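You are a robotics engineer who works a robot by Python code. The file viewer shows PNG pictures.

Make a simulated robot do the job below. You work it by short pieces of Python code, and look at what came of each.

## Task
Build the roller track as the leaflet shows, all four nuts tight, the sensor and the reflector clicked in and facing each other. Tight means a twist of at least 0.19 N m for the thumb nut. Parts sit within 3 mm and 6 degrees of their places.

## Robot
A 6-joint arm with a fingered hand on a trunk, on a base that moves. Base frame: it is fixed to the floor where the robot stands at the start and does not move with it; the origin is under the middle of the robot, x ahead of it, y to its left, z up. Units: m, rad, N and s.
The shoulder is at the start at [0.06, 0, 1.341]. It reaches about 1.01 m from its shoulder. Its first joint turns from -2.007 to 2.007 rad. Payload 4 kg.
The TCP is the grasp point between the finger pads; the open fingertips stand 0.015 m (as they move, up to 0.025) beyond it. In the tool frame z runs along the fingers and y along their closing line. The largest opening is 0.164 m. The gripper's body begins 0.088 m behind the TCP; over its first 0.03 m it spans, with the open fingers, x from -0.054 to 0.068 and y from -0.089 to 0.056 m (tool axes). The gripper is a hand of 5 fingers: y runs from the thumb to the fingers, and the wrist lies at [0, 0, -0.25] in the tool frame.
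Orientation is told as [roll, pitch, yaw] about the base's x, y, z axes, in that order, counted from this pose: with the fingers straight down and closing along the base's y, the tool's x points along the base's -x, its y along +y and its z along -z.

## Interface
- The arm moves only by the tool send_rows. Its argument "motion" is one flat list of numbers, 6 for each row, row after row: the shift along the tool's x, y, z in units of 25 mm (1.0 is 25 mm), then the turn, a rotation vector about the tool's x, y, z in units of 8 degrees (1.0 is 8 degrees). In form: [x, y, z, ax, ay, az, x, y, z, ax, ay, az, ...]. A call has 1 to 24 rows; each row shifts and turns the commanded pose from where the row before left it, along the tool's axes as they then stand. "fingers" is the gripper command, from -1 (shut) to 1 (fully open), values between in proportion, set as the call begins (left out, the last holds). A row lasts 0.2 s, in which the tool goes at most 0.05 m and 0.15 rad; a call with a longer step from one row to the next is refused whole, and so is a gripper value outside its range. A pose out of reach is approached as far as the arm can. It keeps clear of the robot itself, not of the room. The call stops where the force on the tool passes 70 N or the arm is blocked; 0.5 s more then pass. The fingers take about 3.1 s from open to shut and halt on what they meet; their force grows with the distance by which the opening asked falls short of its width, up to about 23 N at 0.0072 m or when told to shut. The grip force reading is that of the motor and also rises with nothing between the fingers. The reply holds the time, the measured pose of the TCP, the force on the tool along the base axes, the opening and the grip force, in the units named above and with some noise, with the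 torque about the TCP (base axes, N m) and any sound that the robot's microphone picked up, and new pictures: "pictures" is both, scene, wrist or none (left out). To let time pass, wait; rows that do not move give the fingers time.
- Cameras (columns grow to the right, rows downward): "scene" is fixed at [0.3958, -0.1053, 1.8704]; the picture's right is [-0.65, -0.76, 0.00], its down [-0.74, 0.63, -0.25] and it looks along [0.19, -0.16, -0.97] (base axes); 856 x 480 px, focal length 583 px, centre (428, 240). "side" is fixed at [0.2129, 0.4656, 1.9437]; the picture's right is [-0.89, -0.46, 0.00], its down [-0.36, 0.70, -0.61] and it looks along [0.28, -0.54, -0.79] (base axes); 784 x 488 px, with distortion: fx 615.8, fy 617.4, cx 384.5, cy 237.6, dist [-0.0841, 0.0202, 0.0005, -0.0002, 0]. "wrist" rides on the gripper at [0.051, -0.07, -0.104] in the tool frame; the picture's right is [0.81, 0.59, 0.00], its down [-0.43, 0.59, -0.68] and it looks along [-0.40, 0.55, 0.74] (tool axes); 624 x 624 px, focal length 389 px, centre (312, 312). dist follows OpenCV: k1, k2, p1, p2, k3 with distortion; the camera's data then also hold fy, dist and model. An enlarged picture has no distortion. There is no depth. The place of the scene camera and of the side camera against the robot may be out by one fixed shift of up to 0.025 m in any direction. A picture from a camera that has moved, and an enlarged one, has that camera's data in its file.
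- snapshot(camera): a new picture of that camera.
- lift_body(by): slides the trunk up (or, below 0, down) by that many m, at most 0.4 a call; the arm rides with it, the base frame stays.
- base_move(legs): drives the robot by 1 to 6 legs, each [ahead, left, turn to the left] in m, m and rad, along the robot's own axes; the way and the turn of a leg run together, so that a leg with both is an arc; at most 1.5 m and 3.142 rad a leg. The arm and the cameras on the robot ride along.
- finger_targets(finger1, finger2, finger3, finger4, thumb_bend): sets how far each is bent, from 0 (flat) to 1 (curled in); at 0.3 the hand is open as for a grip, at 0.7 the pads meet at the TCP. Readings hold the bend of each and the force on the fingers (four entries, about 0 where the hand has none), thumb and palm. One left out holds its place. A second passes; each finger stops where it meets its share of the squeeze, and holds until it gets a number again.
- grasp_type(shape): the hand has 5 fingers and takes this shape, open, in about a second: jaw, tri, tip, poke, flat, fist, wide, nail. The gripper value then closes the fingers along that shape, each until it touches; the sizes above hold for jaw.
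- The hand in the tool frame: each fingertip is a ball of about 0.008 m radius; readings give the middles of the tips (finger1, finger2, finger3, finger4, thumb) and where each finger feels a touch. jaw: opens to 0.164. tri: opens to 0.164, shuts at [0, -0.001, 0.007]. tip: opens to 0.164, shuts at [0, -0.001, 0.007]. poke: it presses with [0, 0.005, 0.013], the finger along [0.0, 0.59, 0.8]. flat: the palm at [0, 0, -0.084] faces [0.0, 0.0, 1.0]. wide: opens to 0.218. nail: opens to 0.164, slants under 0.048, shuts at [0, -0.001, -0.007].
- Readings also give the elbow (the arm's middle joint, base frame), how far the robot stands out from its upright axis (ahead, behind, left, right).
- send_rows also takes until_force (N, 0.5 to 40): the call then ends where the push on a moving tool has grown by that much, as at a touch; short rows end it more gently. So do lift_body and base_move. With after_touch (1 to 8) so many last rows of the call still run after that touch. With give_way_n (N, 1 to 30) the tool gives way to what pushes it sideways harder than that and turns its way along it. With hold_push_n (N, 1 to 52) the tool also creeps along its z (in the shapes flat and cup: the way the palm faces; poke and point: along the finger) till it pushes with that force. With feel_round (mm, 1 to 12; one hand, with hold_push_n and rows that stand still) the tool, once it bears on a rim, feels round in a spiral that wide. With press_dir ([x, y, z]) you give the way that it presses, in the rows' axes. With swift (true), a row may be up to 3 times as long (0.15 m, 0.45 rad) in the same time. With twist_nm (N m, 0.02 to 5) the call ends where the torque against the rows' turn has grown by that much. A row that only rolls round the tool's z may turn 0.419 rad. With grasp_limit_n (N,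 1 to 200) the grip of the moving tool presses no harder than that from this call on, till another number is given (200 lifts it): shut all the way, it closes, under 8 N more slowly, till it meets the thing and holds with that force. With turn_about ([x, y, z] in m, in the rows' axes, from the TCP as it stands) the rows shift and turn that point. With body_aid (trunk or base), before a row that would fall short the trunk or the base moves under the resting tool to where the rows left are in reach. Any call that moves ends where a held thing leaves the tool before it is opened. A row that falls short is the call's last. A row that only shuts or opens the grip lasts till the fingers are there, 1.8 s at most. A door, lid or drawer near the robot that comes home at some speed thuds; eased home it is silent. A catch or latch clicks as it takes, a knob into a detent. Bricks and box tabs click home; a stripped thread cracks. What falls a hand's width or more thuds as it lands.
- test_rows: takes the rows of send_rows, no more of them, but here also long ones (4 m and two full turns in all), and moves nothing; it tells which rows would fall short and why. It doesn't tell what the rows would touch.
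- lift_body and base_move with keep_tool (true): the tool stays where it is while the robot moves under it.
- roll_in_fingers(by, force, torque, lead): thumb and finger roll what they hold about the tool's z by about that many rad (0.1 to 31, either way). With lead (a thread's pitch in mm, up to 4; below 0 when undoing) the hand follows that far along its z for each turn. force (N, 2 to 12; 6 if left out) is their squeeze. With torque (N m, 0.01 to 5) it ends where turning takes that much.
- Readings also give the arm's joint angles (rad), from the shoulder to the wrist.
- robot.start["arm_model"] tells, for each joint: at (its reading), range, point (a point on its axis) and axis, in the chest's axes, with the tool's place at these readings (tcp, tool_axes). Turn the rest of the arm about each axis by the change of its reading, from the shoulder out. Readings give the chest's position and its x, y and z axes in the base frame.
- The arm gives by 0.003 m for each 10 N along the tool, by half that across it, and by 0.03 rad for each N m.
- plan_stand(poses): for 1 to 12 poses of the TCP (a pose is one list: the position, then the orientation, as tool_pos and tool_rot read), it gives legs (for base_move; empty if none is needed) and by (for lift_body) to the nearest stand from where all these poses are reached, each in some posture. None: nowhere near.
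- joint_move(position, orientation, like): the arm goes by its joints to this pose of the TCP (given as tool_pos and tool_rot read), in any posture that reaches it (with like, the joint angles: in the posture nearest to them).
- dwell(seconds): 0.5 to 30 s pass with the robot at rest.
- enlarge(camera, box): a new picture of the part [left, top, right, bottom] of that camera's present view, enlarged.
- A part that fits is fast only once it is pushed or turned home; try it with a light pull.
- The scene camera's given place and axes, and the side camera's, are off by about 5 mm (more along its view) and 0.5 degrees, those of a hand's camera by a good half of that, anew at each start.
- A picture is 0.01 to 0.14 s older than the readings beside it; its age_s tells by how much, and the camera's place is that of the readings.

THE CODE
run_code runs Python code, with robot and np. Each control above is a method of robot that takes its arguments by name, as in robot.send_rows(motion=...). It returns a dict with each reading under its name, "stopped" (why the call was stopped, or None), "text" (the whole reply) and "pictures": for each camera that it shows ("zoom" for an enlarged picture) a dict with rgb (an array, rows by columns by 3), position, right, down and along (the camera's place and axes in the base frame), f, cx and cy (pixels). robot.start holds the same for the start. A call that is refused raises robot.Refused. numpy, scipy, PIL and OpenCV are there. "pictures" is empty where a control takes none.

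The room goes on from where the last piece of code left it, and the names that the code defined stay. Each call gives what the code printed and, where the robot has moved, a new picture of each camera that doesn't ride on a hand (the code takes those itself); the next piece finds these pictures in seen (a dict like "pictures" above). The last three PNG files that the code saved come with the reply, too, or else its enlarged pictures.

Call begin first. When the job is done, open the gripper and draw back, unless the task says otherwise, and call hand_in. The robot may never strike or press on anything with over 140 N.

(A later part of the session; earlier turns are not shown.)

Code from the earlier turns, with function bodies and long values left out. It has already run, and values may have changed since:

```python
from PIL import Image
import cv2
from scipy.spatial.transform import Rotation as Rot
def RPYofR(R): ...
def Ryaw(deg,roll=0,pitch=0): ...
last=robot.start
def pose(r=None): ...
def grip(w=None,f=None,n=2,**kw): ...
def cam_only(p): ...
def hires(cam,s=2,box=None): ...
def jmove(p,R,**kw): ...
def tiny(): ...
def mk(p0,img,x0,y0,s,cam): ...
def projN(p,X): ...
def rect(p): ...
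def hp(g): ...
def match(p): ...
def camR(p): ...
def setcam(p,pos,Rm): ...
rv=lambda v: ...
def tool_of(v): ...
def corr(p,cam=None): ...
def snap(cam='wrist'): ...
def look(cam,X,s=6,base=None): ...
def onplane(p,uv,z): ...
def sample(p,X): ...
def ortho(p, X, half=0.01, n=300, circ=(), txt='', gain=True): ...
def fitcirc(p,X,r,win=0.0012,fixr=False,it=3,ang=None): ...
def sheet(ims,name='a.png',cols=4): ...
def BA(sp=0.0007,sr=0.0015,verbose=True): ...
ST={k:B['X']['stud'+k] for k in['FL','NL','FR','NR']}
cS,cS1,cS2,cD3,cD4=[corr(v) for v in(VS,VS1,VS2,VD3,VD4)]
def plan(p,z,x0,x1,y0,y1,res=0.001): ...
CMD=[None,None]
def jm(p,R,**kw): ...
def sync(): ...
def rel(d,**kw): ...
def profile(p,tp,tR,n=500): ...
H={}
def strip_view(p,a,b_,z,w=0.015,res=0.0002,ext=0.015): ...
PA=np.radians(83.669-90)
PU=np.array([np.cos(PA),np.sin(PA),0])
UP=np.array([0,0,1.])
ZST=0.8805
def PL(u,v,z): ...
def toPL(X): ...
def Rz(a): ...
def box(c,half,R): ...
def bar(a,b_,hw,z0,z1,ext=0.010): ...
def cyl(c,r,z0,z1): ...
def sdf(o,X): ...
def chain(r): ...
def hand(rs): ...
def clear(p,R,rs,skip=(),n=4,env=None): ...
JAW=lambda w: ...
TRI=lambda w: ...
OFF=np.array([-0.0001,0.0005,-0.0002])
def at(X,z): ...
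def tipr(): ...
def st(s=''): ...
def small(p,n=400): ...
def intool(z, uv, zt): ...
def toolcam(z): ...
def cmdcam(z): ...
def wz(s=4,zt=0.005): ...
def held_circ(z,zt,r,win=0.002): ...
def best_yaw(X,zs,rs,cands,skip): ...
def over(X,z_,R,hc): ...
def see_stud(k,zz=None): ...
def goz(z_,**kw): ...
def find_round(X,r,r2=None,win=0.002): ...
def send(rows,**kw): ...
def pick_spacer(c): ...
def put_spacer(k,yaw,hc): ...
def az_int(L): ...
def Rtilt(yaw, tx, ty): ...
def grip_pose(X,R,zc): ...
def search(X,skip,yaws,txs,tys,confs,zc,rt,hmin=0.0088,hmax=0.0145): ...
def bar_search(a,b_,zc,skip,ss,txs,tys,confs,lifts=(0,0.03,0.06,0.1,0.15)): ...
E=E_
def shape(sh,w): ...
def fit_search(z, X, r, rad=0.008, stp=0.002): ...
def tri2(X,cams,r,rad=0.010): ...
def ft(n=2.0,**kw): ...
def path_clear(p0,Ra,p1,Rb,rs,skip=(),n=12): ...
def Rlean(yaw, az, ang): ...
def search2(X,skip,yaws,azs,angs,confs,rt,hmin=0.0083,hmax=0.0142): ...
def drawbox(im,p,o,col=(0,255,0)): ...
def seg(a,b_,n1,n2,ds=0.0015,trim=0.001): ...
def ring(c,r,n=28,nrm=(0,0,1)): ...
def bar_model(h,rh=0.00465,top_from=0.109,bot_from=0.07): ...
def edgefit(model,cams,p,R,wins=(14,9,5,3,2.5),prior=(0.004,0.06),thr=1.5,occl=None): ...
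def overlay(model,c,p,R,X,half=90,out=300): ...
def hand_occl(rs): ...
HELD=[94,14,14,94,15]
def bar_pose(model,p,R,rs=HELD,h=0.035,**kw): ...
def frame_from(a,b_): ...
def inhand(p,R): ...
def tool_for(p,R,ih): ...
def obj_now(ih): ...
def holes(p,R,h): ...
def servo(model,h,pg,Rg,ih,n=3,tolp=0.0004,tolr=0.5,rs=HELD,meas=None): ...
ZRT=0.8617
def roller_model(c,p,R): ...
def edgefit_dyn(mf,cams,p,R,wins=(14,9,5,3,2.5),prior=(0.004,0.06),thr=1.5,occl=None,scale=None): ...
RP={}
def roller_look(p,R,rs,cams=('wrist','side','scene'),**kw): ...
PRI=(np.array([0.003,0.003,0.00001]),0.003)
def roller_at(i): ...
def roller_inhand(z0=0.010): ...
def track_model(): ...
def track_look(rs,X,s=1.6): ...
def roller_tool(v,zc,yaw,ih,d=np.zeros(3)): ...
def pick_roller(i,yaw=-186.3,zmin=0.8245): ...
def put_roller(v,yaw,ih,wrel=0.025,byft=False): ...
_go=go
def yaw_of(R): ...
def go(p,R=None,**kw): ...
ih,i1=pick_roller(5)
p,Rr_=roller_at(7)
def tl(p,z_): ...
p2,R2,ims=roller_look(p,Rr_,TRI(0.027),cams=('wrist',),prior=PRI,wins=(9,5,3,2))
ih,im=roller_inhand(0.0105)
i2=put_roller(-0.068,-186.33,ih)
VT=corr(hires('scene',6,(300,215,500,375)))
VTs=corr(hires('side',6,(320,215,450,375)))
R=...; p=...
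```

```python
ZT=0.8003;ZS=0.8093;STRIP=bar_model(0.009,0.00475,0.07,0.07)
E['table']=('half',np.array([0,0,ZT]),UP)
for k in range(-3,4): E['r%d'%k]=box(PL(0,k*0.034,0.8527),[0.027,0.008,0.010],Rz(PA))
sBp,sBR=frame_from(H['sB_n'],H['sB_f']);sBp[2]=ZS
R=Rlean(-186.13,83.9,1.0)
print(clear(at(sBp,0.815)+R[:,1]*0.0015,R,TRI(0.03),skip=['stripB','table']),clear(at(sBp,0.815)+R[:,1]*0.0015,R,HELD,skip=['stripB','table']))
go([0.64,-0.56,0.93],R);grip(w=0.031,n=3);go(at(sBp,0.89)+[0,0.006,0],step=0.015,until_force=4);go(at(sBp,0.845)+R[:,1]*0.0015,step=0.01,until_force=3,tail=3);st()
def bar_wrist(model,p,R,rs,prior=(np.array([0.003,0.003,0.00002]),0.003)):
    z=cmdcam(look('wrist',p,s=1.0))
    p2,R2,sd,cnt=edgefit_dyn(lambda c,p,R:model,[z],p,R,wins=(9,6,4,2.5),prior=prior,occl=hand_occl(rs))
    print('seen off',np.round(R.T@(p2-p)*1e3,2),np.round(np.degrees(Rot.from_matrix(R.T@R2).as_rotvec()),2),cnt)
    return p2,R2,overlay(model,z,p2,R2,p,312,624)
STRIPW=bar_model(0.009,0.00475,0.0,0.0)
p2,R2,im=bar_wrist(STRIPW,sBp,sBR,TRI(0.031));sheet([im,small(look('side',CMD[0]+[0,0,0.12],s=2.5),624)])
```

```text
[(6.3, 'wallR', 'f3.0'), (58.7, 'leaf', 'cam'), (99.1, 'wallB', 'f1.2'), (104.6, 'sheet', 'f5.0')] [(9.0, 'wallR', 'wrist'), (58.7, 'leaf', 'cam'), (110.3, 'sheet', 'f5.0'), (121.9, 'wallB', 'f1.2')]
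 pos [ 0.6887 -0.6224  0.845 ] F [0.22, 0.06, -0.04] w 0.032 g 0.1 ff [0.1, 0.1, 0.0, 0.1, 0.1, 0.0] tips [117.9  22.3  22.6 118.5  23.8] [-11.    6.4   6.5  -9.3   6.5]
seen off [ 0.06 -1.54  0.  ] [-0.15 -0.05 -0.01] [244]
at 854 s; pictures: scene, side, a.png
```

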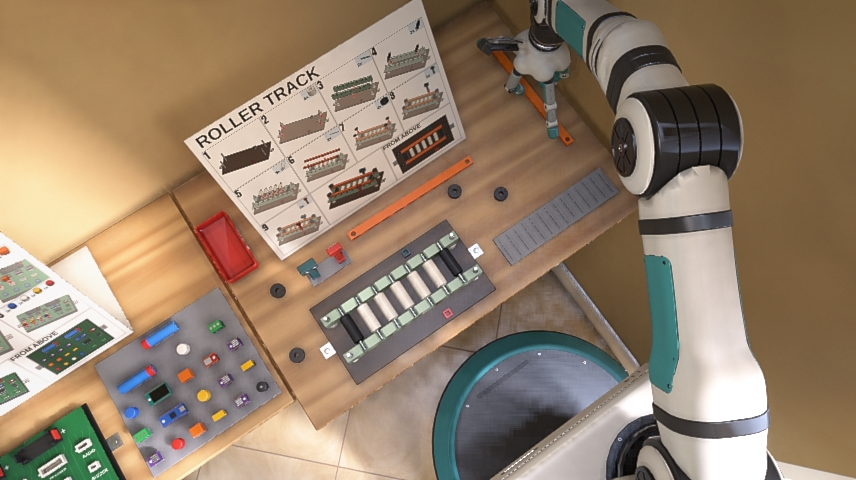

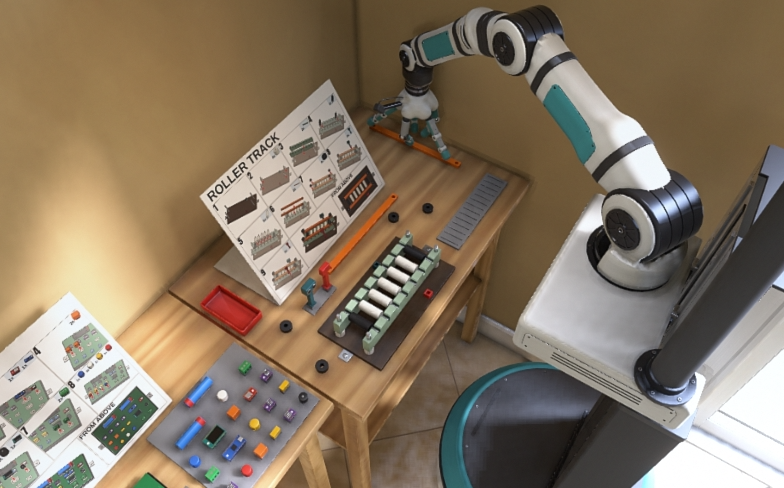

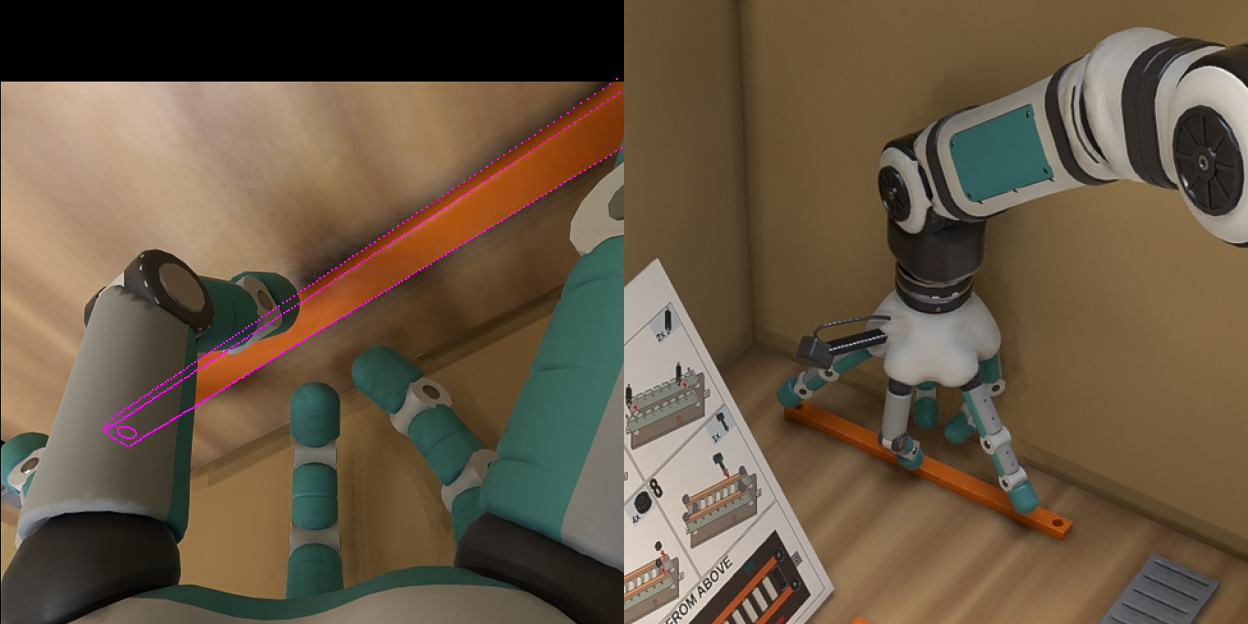

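```python
rel([0.001,-0.0013,0]);goz(0.821,step=0.006,until_force=3);r=goz(0.811,step=0.001,until_force=3,tail=2);st('touch');print(CMD[0])
ims=[small(wz(2))]
grip(f=-1,grasp_limit_n=16,n=3);st('grip');ims.append(small(wz(2)))
IH=inhand(sBp,sBR);IH[0][1]=-0.0013
rel([0,0.002,0.02],step=0.004,tail=2);st('lift');ims.append(small(wz(2)));sheet(ims)
```

```text
STOP: stopped in row 9: the force on the tool changed by as much as was asked; th
touch pos [ 0.692  -0.6245  0.8169] F [1.3, 0.7, 2.1] w 0.0304 g 0.2 ff [0.0, 0.0, 0.0, 0.0, 2.3, 0.1] tips [117.9  22.3  22.6 118.5  22.6] [-11.    6.4   6.5  -9.3   6.7]
[ 0.6924 -0.6253  0.8171]
grip pos [ 0.692  -0.6241  0.8154] F [0.08, 0.89, 1.72] w 0.0167 g 16.0 ff [0.0, 7.4, 7.5, 0.1, 15.1, 0.0] tips [102.6  15.3  15.2 103.1  13.6] [1.4 6.1 5.6 0.  6.5]
lift pos [ 0.6919 -0.6234  0.8344] F [0.26, 0.19, -0.41] w 0.0164 g 16.3 ff [0.0, 7.5, 7.5, 0.0, 15.1, 0.0] tips [ 95.8  14.7  14.2 101.4  15.2] [4.6 6.2 4.5 2.  6.2]
at 863 s; pictures: scene, side, a.png
```

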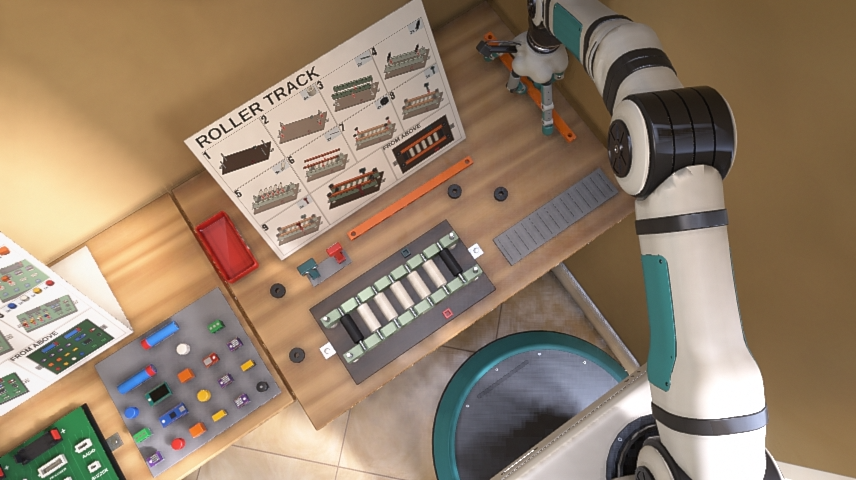

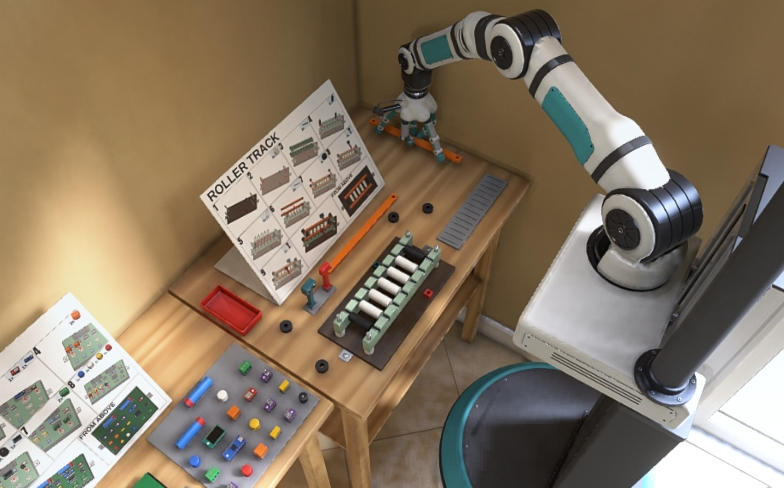

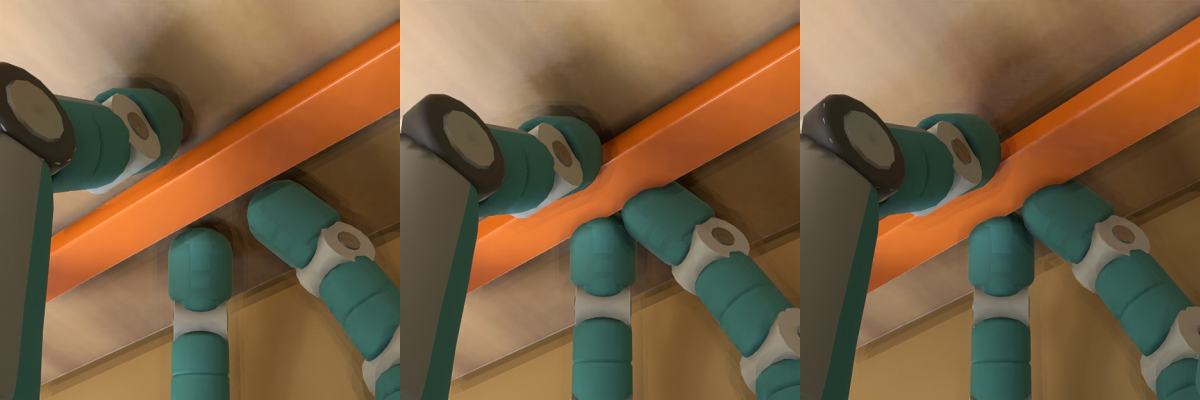

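```python
del E['stripB']
rel([-0.03,0.03,0.11],step=0.015);go([0.56,-0.52,0.96],step=0.02);go([0.52,-0.30,0.96],step=0.02)
Rgoal=Rz(PA+np.pi/2)
go(*tool_for(PL(0.02,-0.02,0.95),Rgoal,IH),astep=0.08)
go(*tool_for(PL(0.036,0,ZST+0.009+0.012),Rgoal,IH),step=0.01,tail=3);st()
bp,bR,ims=bar_pose(STRIP,*obj_now(IH),h=0.009,prior=(0.004,0.1));print(holes(bp,bR,0.009));sheet(ims)
```

```text
pos [ 0.5697 -0.169   0.9065] F [0.34, -0.25, -0.91] w 0.0166 g 16.2 ff [0.1, 9.0, 9.3, 0.0, 18.5, 0.1] tips [ 95.8  16.1  15.5 101.4  12.5] [4.6 5.3 6.  2.  5.2]
bar [0.0346 0.002  0.9017] rpy(deg) [ 3.95  0.49 90.51] sd [0.03 0.03 0.06] [0.03 0.24 0.01] [124, 151, 0, 62]
[array([0.0329, 0.1296, 0.8917]), array([ 0.0351, -0.1258,  0.8939])]
at 876 s; pictures: scene, side, a.png
```

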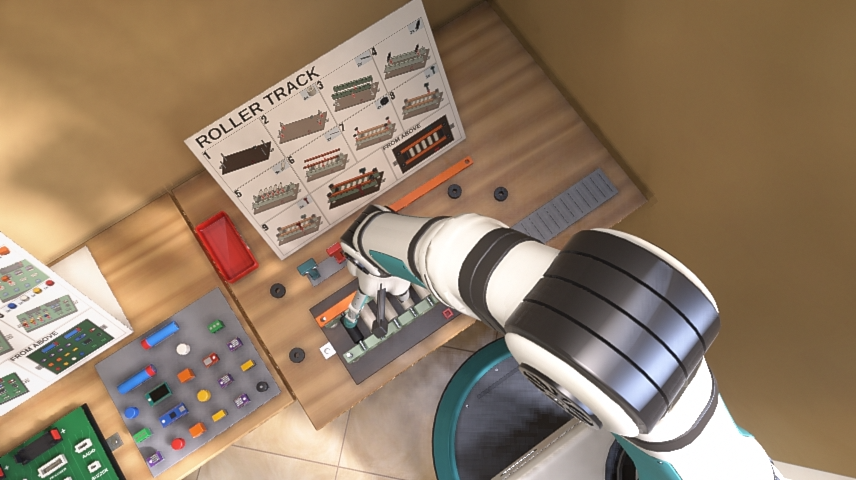

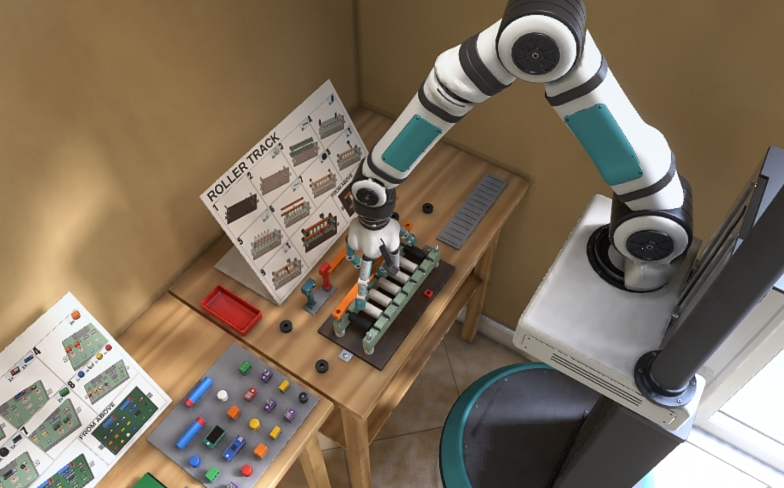

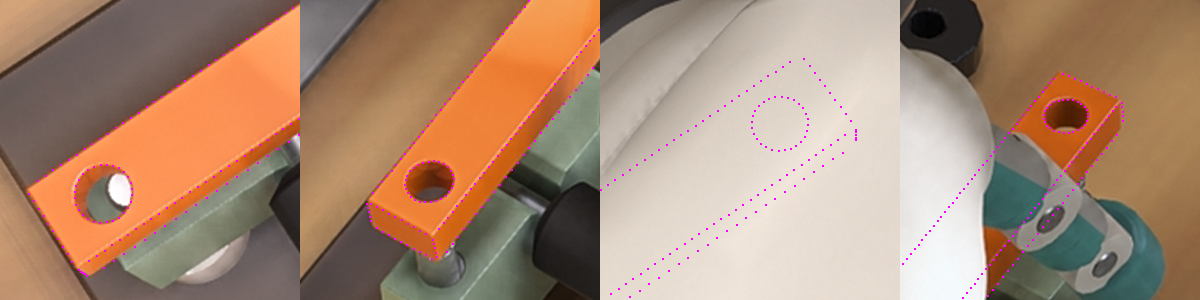

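```python
Rg2=Rgoal@rv([np.radians(1.5),0,0])
IH,ims,e=servo(STRIP,0.009,PL(0.0362,0,ZST+0.009+0.004),Rg2,IH,meas=(bp,bR,ims),tolp=0.0007,tolr=1.5)
assert np.abs(e[:,:2]).max()<0.001
r=rel([0,0,-0.010],step=0.0015,until_force=3,tail=2);st('enter')
bp,bR,ims=bar_pose(STRIP,*obj_now(IH),h=0.009);hh=np.array(holes(bp,bR,0.009));print(hh);sheet(ims)
assert hh[:,2].max()<0.8775
r=rel([0,0,-0.014],step=0.0015,until_force=3,tail=2);st('seat')
bp,bR,ims=bar_pose(STRIP,*obj_now(IH),h=0.009);hh=np.array(holes(bp,bR,0.009));print(hh);sheet(ims)
```

```text
hole errors mm [[-3.07, 1.89, 7.17], [-0.82, 1.91, 9.35]] roll 2.45
bar [ 0.0359 -0.0002  0.8938] rpy(deg) [ 0.46 -0.11 90.19] sd [0.03 0.03 0.07] [0.03 0.21 0.01] [119, 152, 0, 61]
  hole errors mm [[-0.56, -0.14, 0.5], [0.29, -0.14, 0.01]] roll -1.04
enter pos [ 0.5709 -0.1718  0.8901] F [0.13, -0.4, 0.08] w 0.0161 g 16.4 ff [0.1, 8.9, 8.8, 0.0, 18.0, 0.0] tips [ 95.8  15.4  15.5 101.4  14.7] [4.6 6.1 6.  2.  4.2]
bar [0.0367 0.0002 0.8839] rpy(deg) [ 0.3   0.03 90.04] sd [0.03 0.03 0.07] [0.03 0.22 0.01] [120, 157, 0, 66]
[[ 0.0366  0.128   0.8748]
 [ 0.0368 -0.1275  0.8749]]
STOP: stopped in row 10: the force on the tool changed by as much as was asked; t
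seat pos [ 0.5698 -0.1722  0.8778] F [-0.5, 0.1, 0.7] w 0.0166 g 16.3 ff [0.0, 9.1, 8.6, 0.1, 18.6, 0.1] tips [ 95.8  15.4  15.4 101.4  14.7] [4.6 6.1 5.8 2.  4.2]
bar [ 0.0365 -0.0003  0.8724] rpy(deg) [-0.37 -0.53 90.06] sd [0.04 0.03 0.08] [0.04 0.21 0.02] [122, 144, 0, 50]
[[ 0.0365  0.1276  0.8646]
 [ 0.0367 -0.1279  0.8623]]
at 882 s; pictures: scene, side, a.png
```

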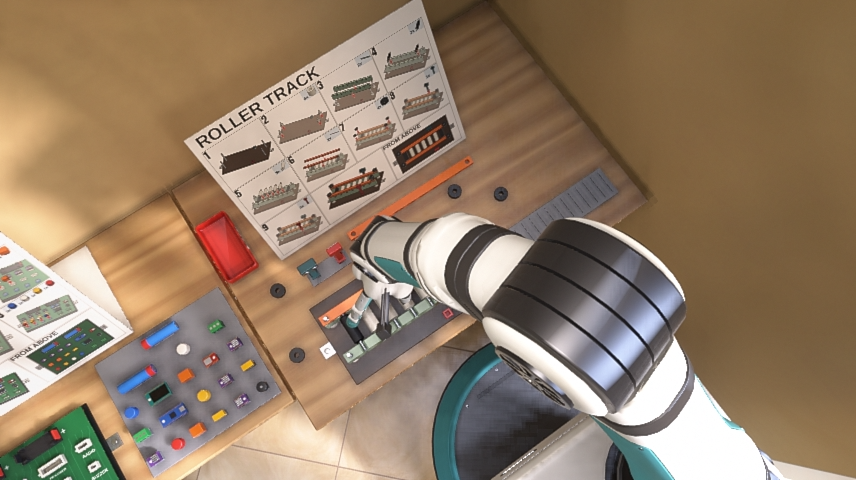

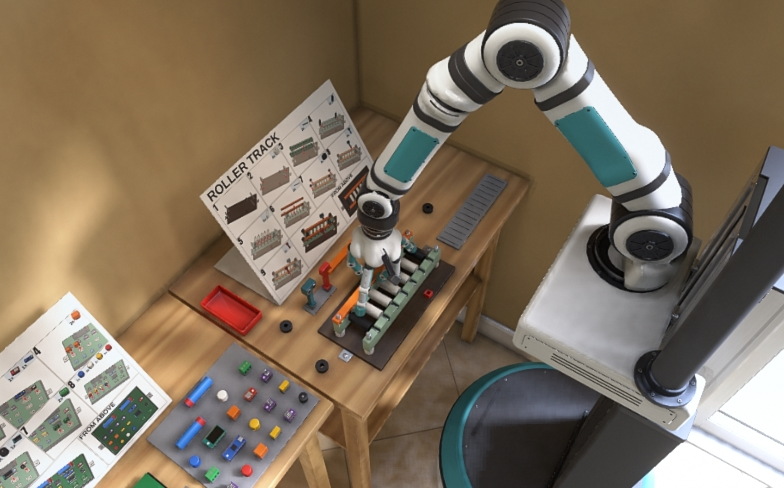

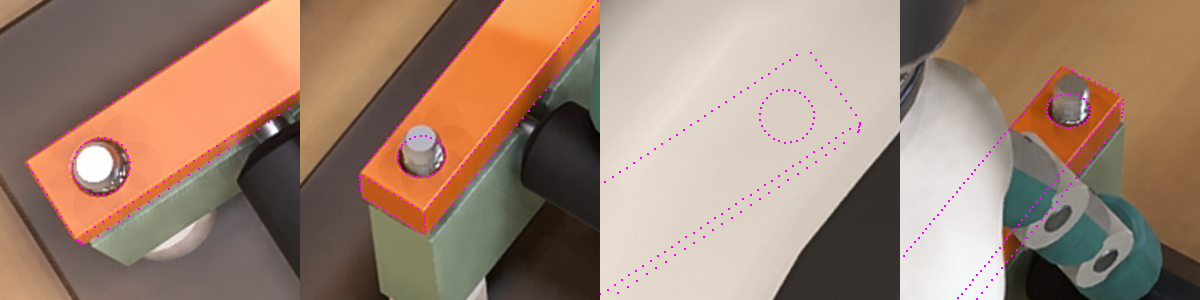

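```python
grip(w=0.031,n=3);st();goz(0.93,step=0.008)
bp,bR,ims=bar_pose(STRIP,PL(0.036,0,ZRT+0.009),Rgoal,h=0.009,rs=TRI(0.031));print(holes(bp,bR,0.009))
ZSS=ZRT+0.009
E['stripB']=bar(ST['FL'],ST['FR'],0.008,ZRT,ZSS)
sAp,sAR=frame_from(H['sA_r'],H['sA_l']);sAp[2]=ZS
R=Ryaw(-96.75)
for s in(0,-0.015,-0.02,-0.025,0.04,0.05):
    g=at(sAp+s*sAR[:,0],0.815)+R[:,1]*0.0015
    print(s,min(clear(g,R,[r_,23.5,23.5,r_,23.5],skip=['stripA','table'],n=3) for r_ in(118,105,93)))
g=sAp-0.022*sAR[:,0]
go(at(g,0.93)+[-0.01,0,0],R);jm(at(g,0.89)+R[:,1]*0.0015,R);go(at(g,0.845)+R[:,1]*0.0015,step=0.01,until_force=3,tail=3);st()
p2,R2,im=bar_wrist(STRIPW,sAp,sAR,TRI(0.031));sheet([im,small(look('side',CMD[0]+[0,0,0.03],s=3.5),624)])
```

```text
pos [ 0.5692 -0.1721  0.8792] F [-0.02, -0.01, 2.27] w 0.0321 g 0.2 ff [0.0, 0.1, 0.1, 0.1, 5.6, 0.1] tips [118.8  23.5  23.7 116.1  25. ] [-11.6   6.    5.7  -8.6   7.4]
bar [ 0.0364 -0.0001  0.8714] rpy(deg) [ 0.6  -0.18 90.12] sd [0.03 0.03 0.08] [0.04 0.25 0.01] [77, 141, 0, 84]
[array([0.0361, 0.1276, 0.8629]), array([ 0.0366, -0.1278,  0.862 ])]
0 [(-5.5, 'n3', 'f4.2'), (5.9, 'leaf', 'f2.1'), (8.8, 'sheet', 'f2.2')]
-0.015 [(6.2, 'leaf', 'f2.1'), (7.5, 'n3', 'f4.2'), (9.2, 'sheet', 'f2.2')]
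-0.02 [(6.4, 'leaf', 'f2.1'), (9.3, 'sheet', 'f2.2'), (12.1, 'n3', 'f4.2')]
-0.025 [(6.5, 'leaf', 'f2.1'), (9.4, 'sheet', 'f2.2'), (16.7, 'n3', 'f4.2')]
0.04 [(-6.0, 'n3', 'f4.2'), (5.0, 'leaf', 'f2.1'), (8.0, 'sheet', 'f2.2')]
0.05 [(-9.2, 'refl', 'f1.2'), (3.4, 'n3', 'f4.2'), (4.7, 'leaf', 'f2.1')]
 pos [ 0.6702 -0.3248  0.8448] F [0.25, 0.45, -0.17] w 0.0311 g 0.0 ff [0.0, 0.0, 0.0, 0.0, 0.1, 0.1] tips [118.8  23.5  23.7 117.9  23.7] [-11.6   6.    5.7  -9.8   7.2]
seen off [-0.02 -0.32 -0.  ] [ 0.16  0.14 -0.01] [242]
at 891 s; pictures: scene, side, a.png
```

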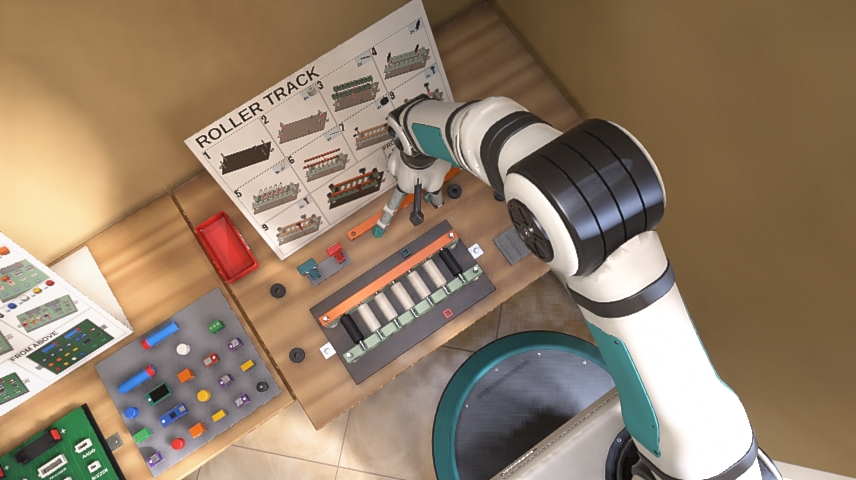

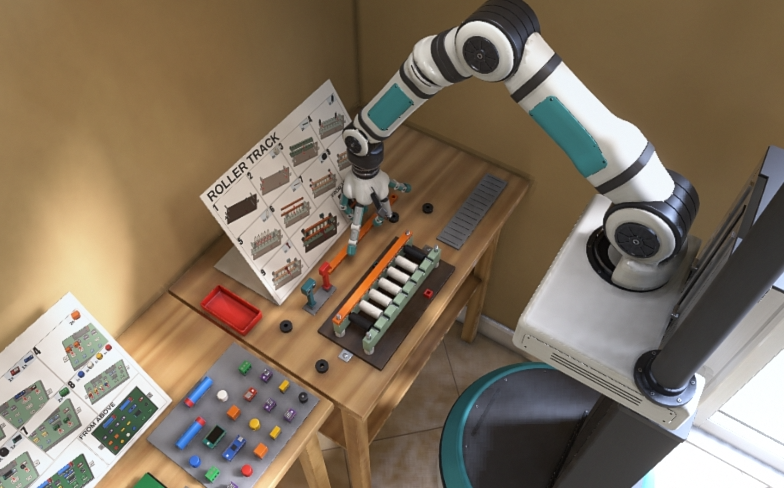

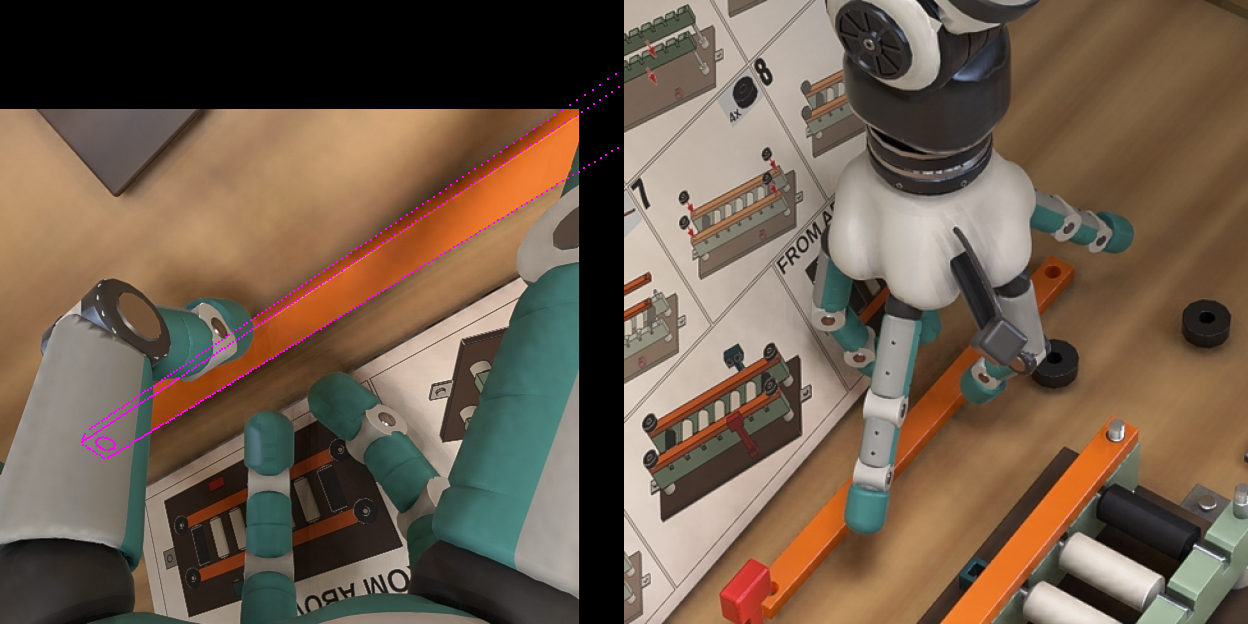

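```python
goz(0.821,step=0.006,until_force=3);r=goz(0.811,step=0.001,until_force=3,tail=2);st('touch');assert CMD[0][2]<0.819
grip(f=-1,grasp_limit_n=18,n=3);st('grip')
IH=inhand(sAp,sAR);IH[0][1]=-0.0013
rel([0,0,0.03],step=0.004,tail=2);st('lift');assert 0.013<last['width']<0.02
del E['stripA']
rel([-0.005,-0.01,0.09],step=0.012)
go(*tool_for(PL(-0.036,-0.01,0.93),Rgoal,IH),step=0.02)
go(*tool_for(PL(-0.036,0,ZST+0.009+0.014),Rgoal,IH),step=0.01,tail=3);st()
bp,bR,ims=bar_pose(STRIP,*obj_now(IH),h=0.009,prior=(0.004,0.1),wins=(20,14,9,5,3,2.5));print(holes(bp,bR,0.009));sheet(ims)
```

```text
STOP: stopped in row 7: the force on the tool changed by as much as was asked; th
touch pos [ 0.6691 -0.3277  0.817 ] F [-1.5, -1.0, 0.7] w 0.0312 g 0.1 ff [0.0, 0.0, 0.0, 0.0, 0.0, 0.1] tips [118.8  23.5  23.7 117.9  23.7] [-11.6   6.    5.7  -9.8   7.2]
grip pos [ 0.6689 -0.3275  0.8168] F [0.04, -0.02, 0.72] w 0.014 g 17.6 ff [0.1, 9.2, 8.6, 0.1, 17.4, 0.1] tips [103.5  14.6  13.9 105.4  14.4] [ 0.4  6.1  5.7 -0.4  6.1]
lift pos [ 0.669  -0.325   0.8464] F [-0.02, 0.3, -0.07] w 0.0141 g 18.2 ff [0.0, 10.2, 9.8, 0.0, 20.1, 0.0] tips [97.7 13.9 13.9 93.6 15.2] [4.1 6.  5.7 4.4 5.9]
 pos [ 0.4949 -0.1856  0.9106] F [0.59, -0.02, -0.41] w 0.0138 g 17.9 ff [0.0, 10.8, 9.8, 0.1, 20.5, 0.0] tips [97.7 14.2 14.1 93.6 15.3] [4.1 6.  6.9 4.4 7. ]
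bar [-0.0365  0.0007  0.9001] rpy(deg) [-0.55 -0.46 91.24] sd [0.14 0.04 0.49] [0.24 0.2  0.07] [90, 176, 0, 1]
[array([-0.0392,  0.1285,  0.8921]), array([-0.0337, -0.127 ,  0.89  ])]
at 904 s; pictures: scene, side, a.png
```

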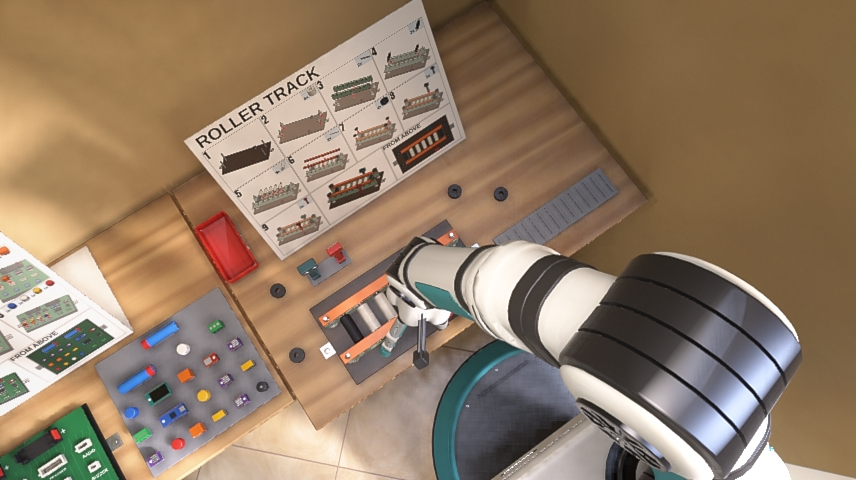

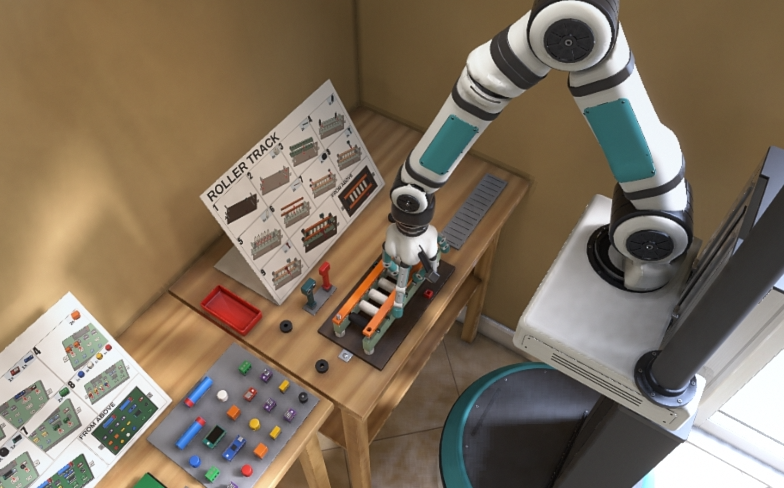

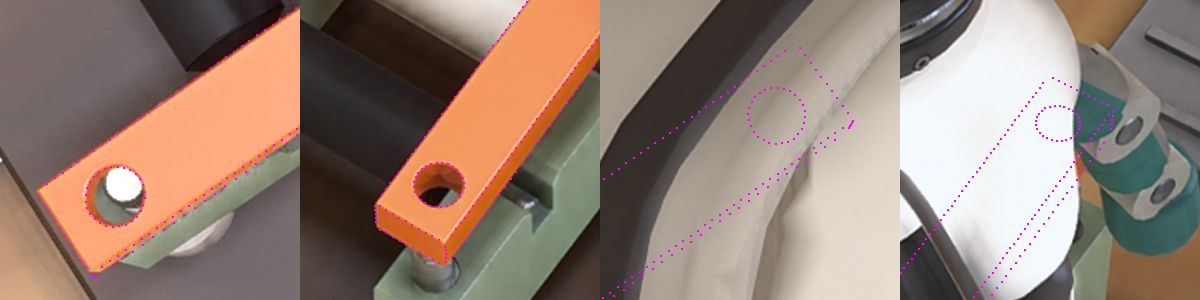

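```python
_bar_pose=bar_pose
def bar_pose(model,p,R,rs=HELD,h=0.009,**kw):
    spots=[p+R@np.array([s,0,-h/2]) for s in(0.09,0.0,-0.11)]
    cams=[look(cam,e) for e in spots for cam in('scene','side')]
    p,R,sd,cnt=edgefit(model,cams,p,R,occl=hand_occl(rs),**kw)
    ims=[overlay(model,c,p,R,spots[i//2],half=200,out=400) for i,c in enumerate(cams[:2])]
    print('bar',toPL(p),'rpy(deg)',np.round(Rot.from_matrix(Rz(-PA)@R).as_euler('xyz',degrees=True),2),'sd',np.round(sd[:3]*1e3,2),np.round(np.degrees(sd[3:]),2),cnt)
    return p,R,ims
STRIPW2=bar_model(0.009,0.00475,0.0,0.0)
bp,bR,ims=bar_pose(STRIPW2,bp,bR,wins=(6,4,3,2));print(holes(bp,bR,0.009))
IH=inhand(bp,bR)
IH,ims,e=servo(STRIPW2,0.009,PL(-0.036,0,ZST+0.009+0.005),Rgoal,IH,meas=(bp,bR,ims),tolp=0.0007,tolr=2.5)
w=cmdcam(snap());bp,bR=obj_now(IH)
sheet(ims+[cv2.resize(overlay(STRIPW2,w,bp+OFF,bR,CMD[0],312,624),(400,400),interpolation=cv2.INTER_AREA)])
```

```text
bar [-0.0365  0.0008  0.9001] rpy(deg) [-0.03 -0.5  91.25] sd [0.07 0.03 0.21] [0.11 0.14 0.04] [90, 231, 47, 125, 0, 28]
[array([-0.0393,  0.1285,  0.8922]), array([-0.0337, -0.1269,  0.8899])]
  hole errors mm [[-3.31, 0.79, 6.68], [2.28, 0.87, 4.45]] roll -0.02
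bar [-0.0369 -0.0001  0.8975] rpy(deg) [-0.8   1.24 89.34] sd [0.07 0.03 0.22] [0.12 0.15 0.04] [115, 232, 57, 133, 0, 23]
  hole errors mm [[0.7, -0.37, 0.27], [-2.24, -0.29, 5.82]] roll -0.79
bar [-0.0361 -0.0003  0.8972] rpy(deg) [-0.43  0.87 89.23] sd [0.08 0.03 0.26] [0.14 0.16 0.05] [131, 233, 66, 137, 0, 21]
  hole errors mm [[1.64, -0.47, 0.79], [-1.79, -0.42, 4.68]] roll -0.42
bar [-0.0357  0.0007  0.8908] rpy(deg) [ 0.67 -1.14 90.51] sd [0.08 0.03 0.24] [0.13 0.13 0.04] [132, 242, 52, 135, 0, 21]
  hole errors mm [[-0.9, 0.88, -1.13], [1.38, 0.94, -6.21]] roll 0.68
at 908 s; pictures: scene, side, a.png
```

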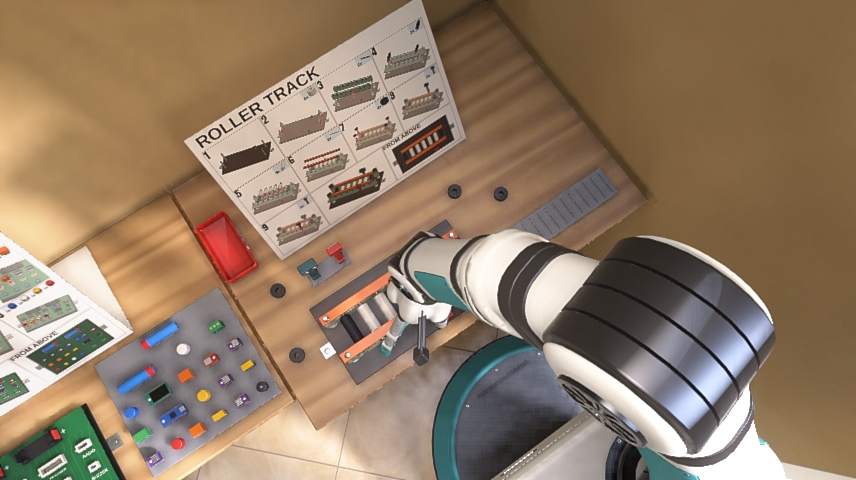

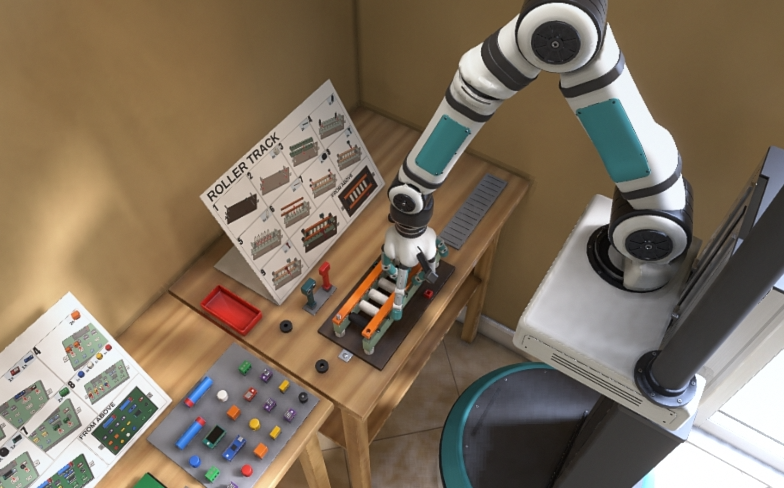

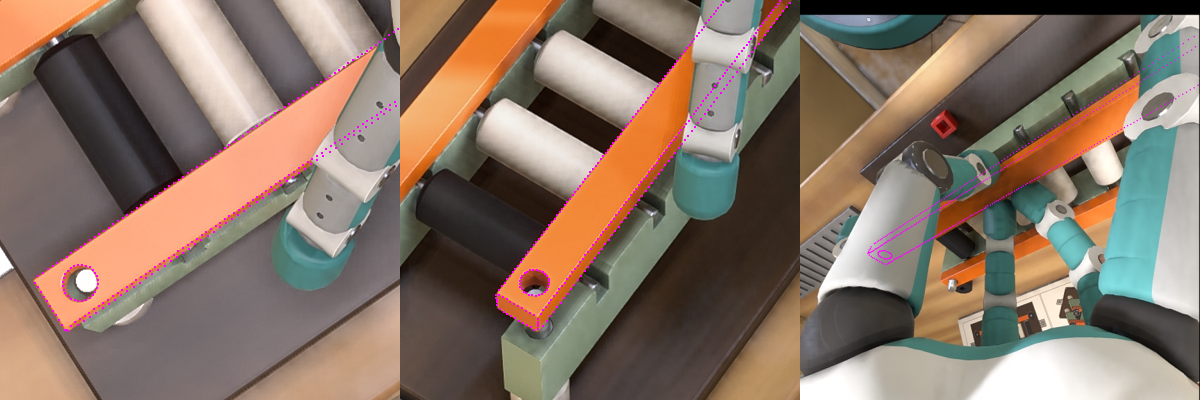

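```python
bar_pose_long=bar_pose;bar_pose=_bar_pose
Rback=CMD[1].copy()
rel([0,0,0.04],step=0.01);P0=CMD[0].copy()
go(P0+[0.02,0.02,0],Rz(np.radians(70))@Rback,astep=0.08,tail=3);st()
def meas_R():
    a=pose()[1];b_=snap()['tR'];return Rot.from_matrix([a,b_]).mean().as_matrix()
bp,bR,ims=bar_pose(STRIP,*obj_now(IH),h=0.009,wins=(24,14,9,5,3,2.5),prior=(0.004,0.1))
Rm=meas_R();IHR=Rm.T@bR;print(np.degrees(Rot.from_matrix(CMD[1].T@Rm).as_rotvec()),IHR)
sheet(ims)
```

```text
pos [ 0.5173 -0.1671  0.9378] F [0.22, 0.03, -0.37] w 0.0135 g 18.3 ff [0.0, 10.9, 10.0, 0.1, 20.8, 0.0] tips [97.7 14.2 14.3 93.6 15.3] [4.1 6.  6.9 4.4 7. ]
bar [-0.0381  0.0047  0.9322] rpy(deg) [ -1.96  -1.31 159.83] sd [0.03 0.04 0.07] [0.21 0.1  0.02] [80, 173, 0, 19]
[0.195  0.0482 0.3302] [[ 1.     -0.0003  0.0059]
 [ 0.     -0.9982 -0.0597]
 [ 0.0059  0.0597 -0.9982]]
at 913 s; pictures: scene, side, a.png
```

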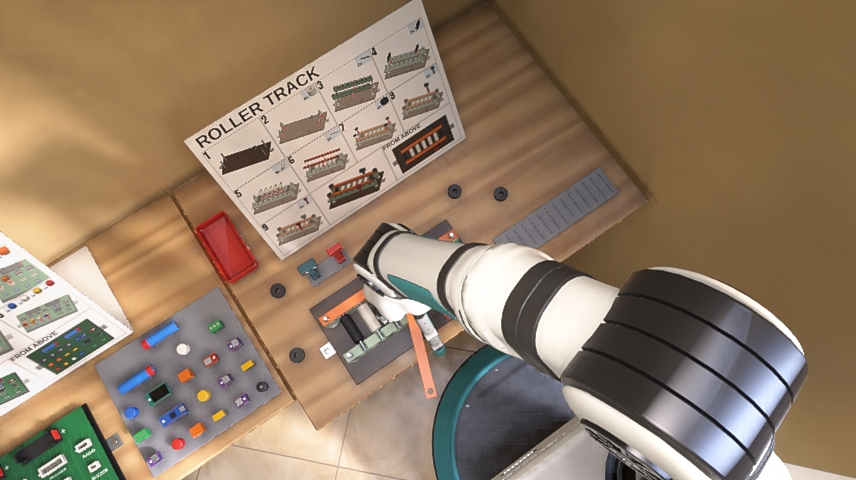

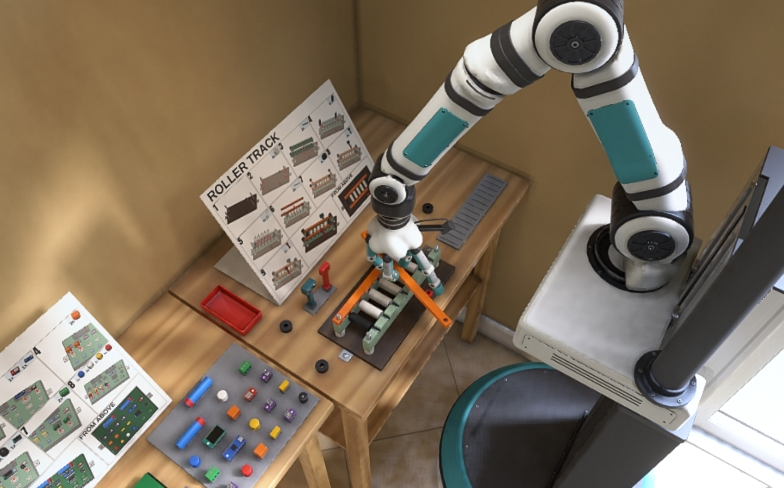

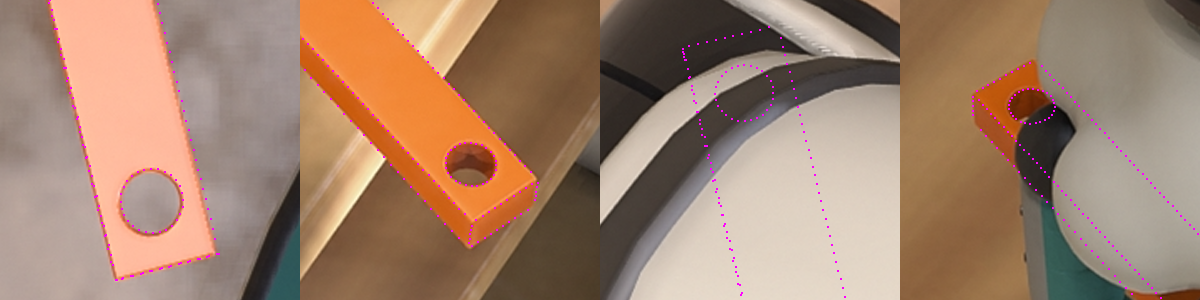

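```python
IH=(CMD[1].T@(bp-CMD[0]),IHR)
Rg2=Rgoal@rv([np.radians(1.5),0,0])
go(*tool_for(PL(-0.036,0,0.925),Rg2,IH),astep=0.08)
pg=PL(-0.036,0,ZST+0.009+0.005)
go(*tool_for(pg,Rg2,IH),step=0.008,tail=3)
def meas2():
    Rm=meas_R();p0,_=obj_now(IH)
    p,R,ims=bar_pose_long(STRIPW2,p0,Rm@IHR,wins=(12,8,5,3,2),prior=(0.004,0.0006))
    e=np.array(holes(p,R,0.009))-np.array(holes(pg,Rg2,0.009));print('  errors',np.round(e*1e3,2).tolist(),'by reading rpy',np.round(Rot.from_matrix(Rz(-PA)@Rm@IHR).as_euler('xyz',degrees=True),2))
    return p,R,ims,e
for i in range(4):
    bp,bR,ims,e=meas2()
    if np.abs(e[:,:2]).max()<0.0008 and abs(e[0,2]-e[1,2])<0.002: break
    w_=Rot.from_matrix(Rg2@bR.T).as_rotvec()*0.7;dp=(pg-bp)*0.8
    go(CMD[0]+dp+np.cross(w_,CMD[0]-bp),rv(w_)@CMD[1],nmin=2,tail=3)
sheet(ims)
```

```text
bar [-0.0357  0.0003  0.8932] rpy(deg) [ 5.57  0.67 90.36] sd [0.02 0.03 0.07] [0.02 0.13 0.01] [144, 225, 67, 145, 0, 36]
  errors [[-1.16, 0.18, -2.79], [0.45, 0.2, 0.2]] by reading rpy [ 1.52  0.23 89.96]
bar [-0.0362 -0.0006  0.8938] rpy(deg) [ 2.65 -0.1  90.28] sd [0.03 0.03 0.07] [0.02 0.12 0.01] [119, 226, 46, 130, 0, 21]
  errors [[-1.0, -0.62, -0.43], [0.25, -0.61, -0.88]] by reading rpy [-1.15 -0.51 90.  ]
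bar [-0.0358  0.      0.895 ] rpy(deg) [ 1.49  0.02 89.8 ] sd [0.03 0.04 0.08] [0.02 0.14 0.01] [111, 233, 55, 135, 0, 21]
  errors [[0.69, 0.02, 0.44], [-0.21, 0.02, 0.54]] by reading rpy [-2.   -0.39 89.46]
at 920 s; pictures: scene, side, a.png
```

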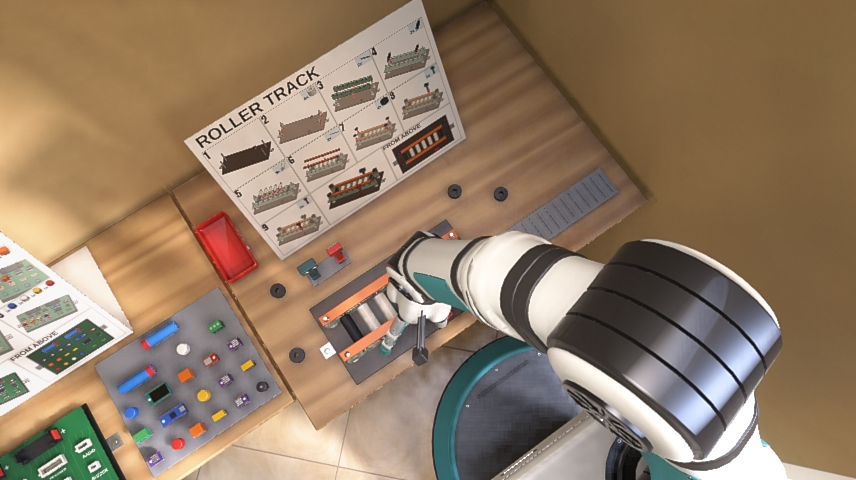

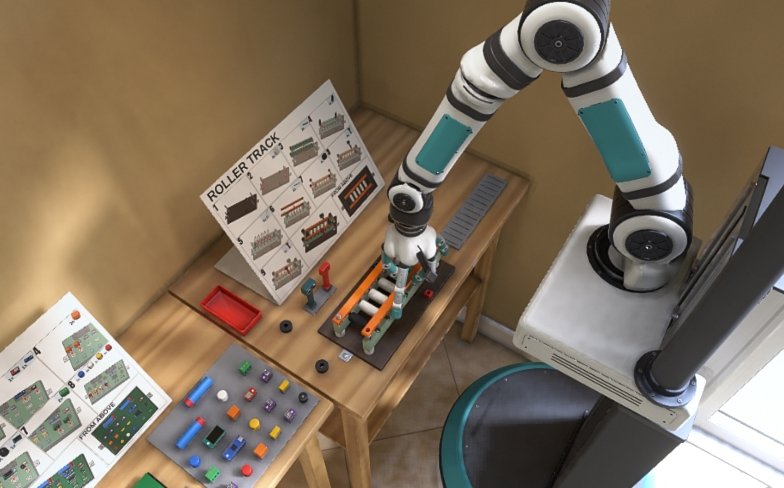

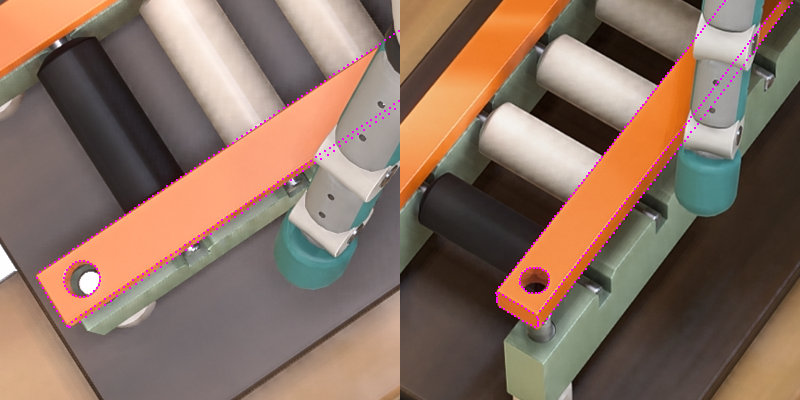

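```python
hl=bp+bR[:,0]*0.12775;w_=np.array([0,0,np.radians(0.15)])
go(CMD[0]+np.cross(w_,CMD[0]-hl)-0.0003*PU,rv(w_)@CMD[1],tail=2)
r=rel([0,0,-0.012],step=0.0015,until_force=3,tail=3);st('enter');print(last['wrist_torque'])
bp,bR,ims,e=meas2()
sheet(ims+[small(look('side',PL(-0.036,-0.12,0.88)))])
```

```text
enter pos [ 0.498  -0.1868  0.8912] F [0.23, -0.27, -0.49] w 0.0143 g 17.8 ff [0.0, 11.4, 10.4, 0.0, 21.7, 0.0] tips [97.7 14.3 15.1 93.6 14.2] [4.1 6.4 6.  4.4 6.5]
[0.01, 0.04, 0.06]
bar [-0.0349  0.0004  0.8829] rpy(deg) [ 3.17  0.24 90.07] sd [0.03 0.03 0.07] [0.02 0.12 0.01] [126, 228, 58, 136, 0, 21]
  errors [[0.67, 0.36, -12.13], [0.99, 0.36, -11.05]] by reading rpy [-2.05 -0.36 89.55]
at 924 s; pictures: scene, side, a.png
```

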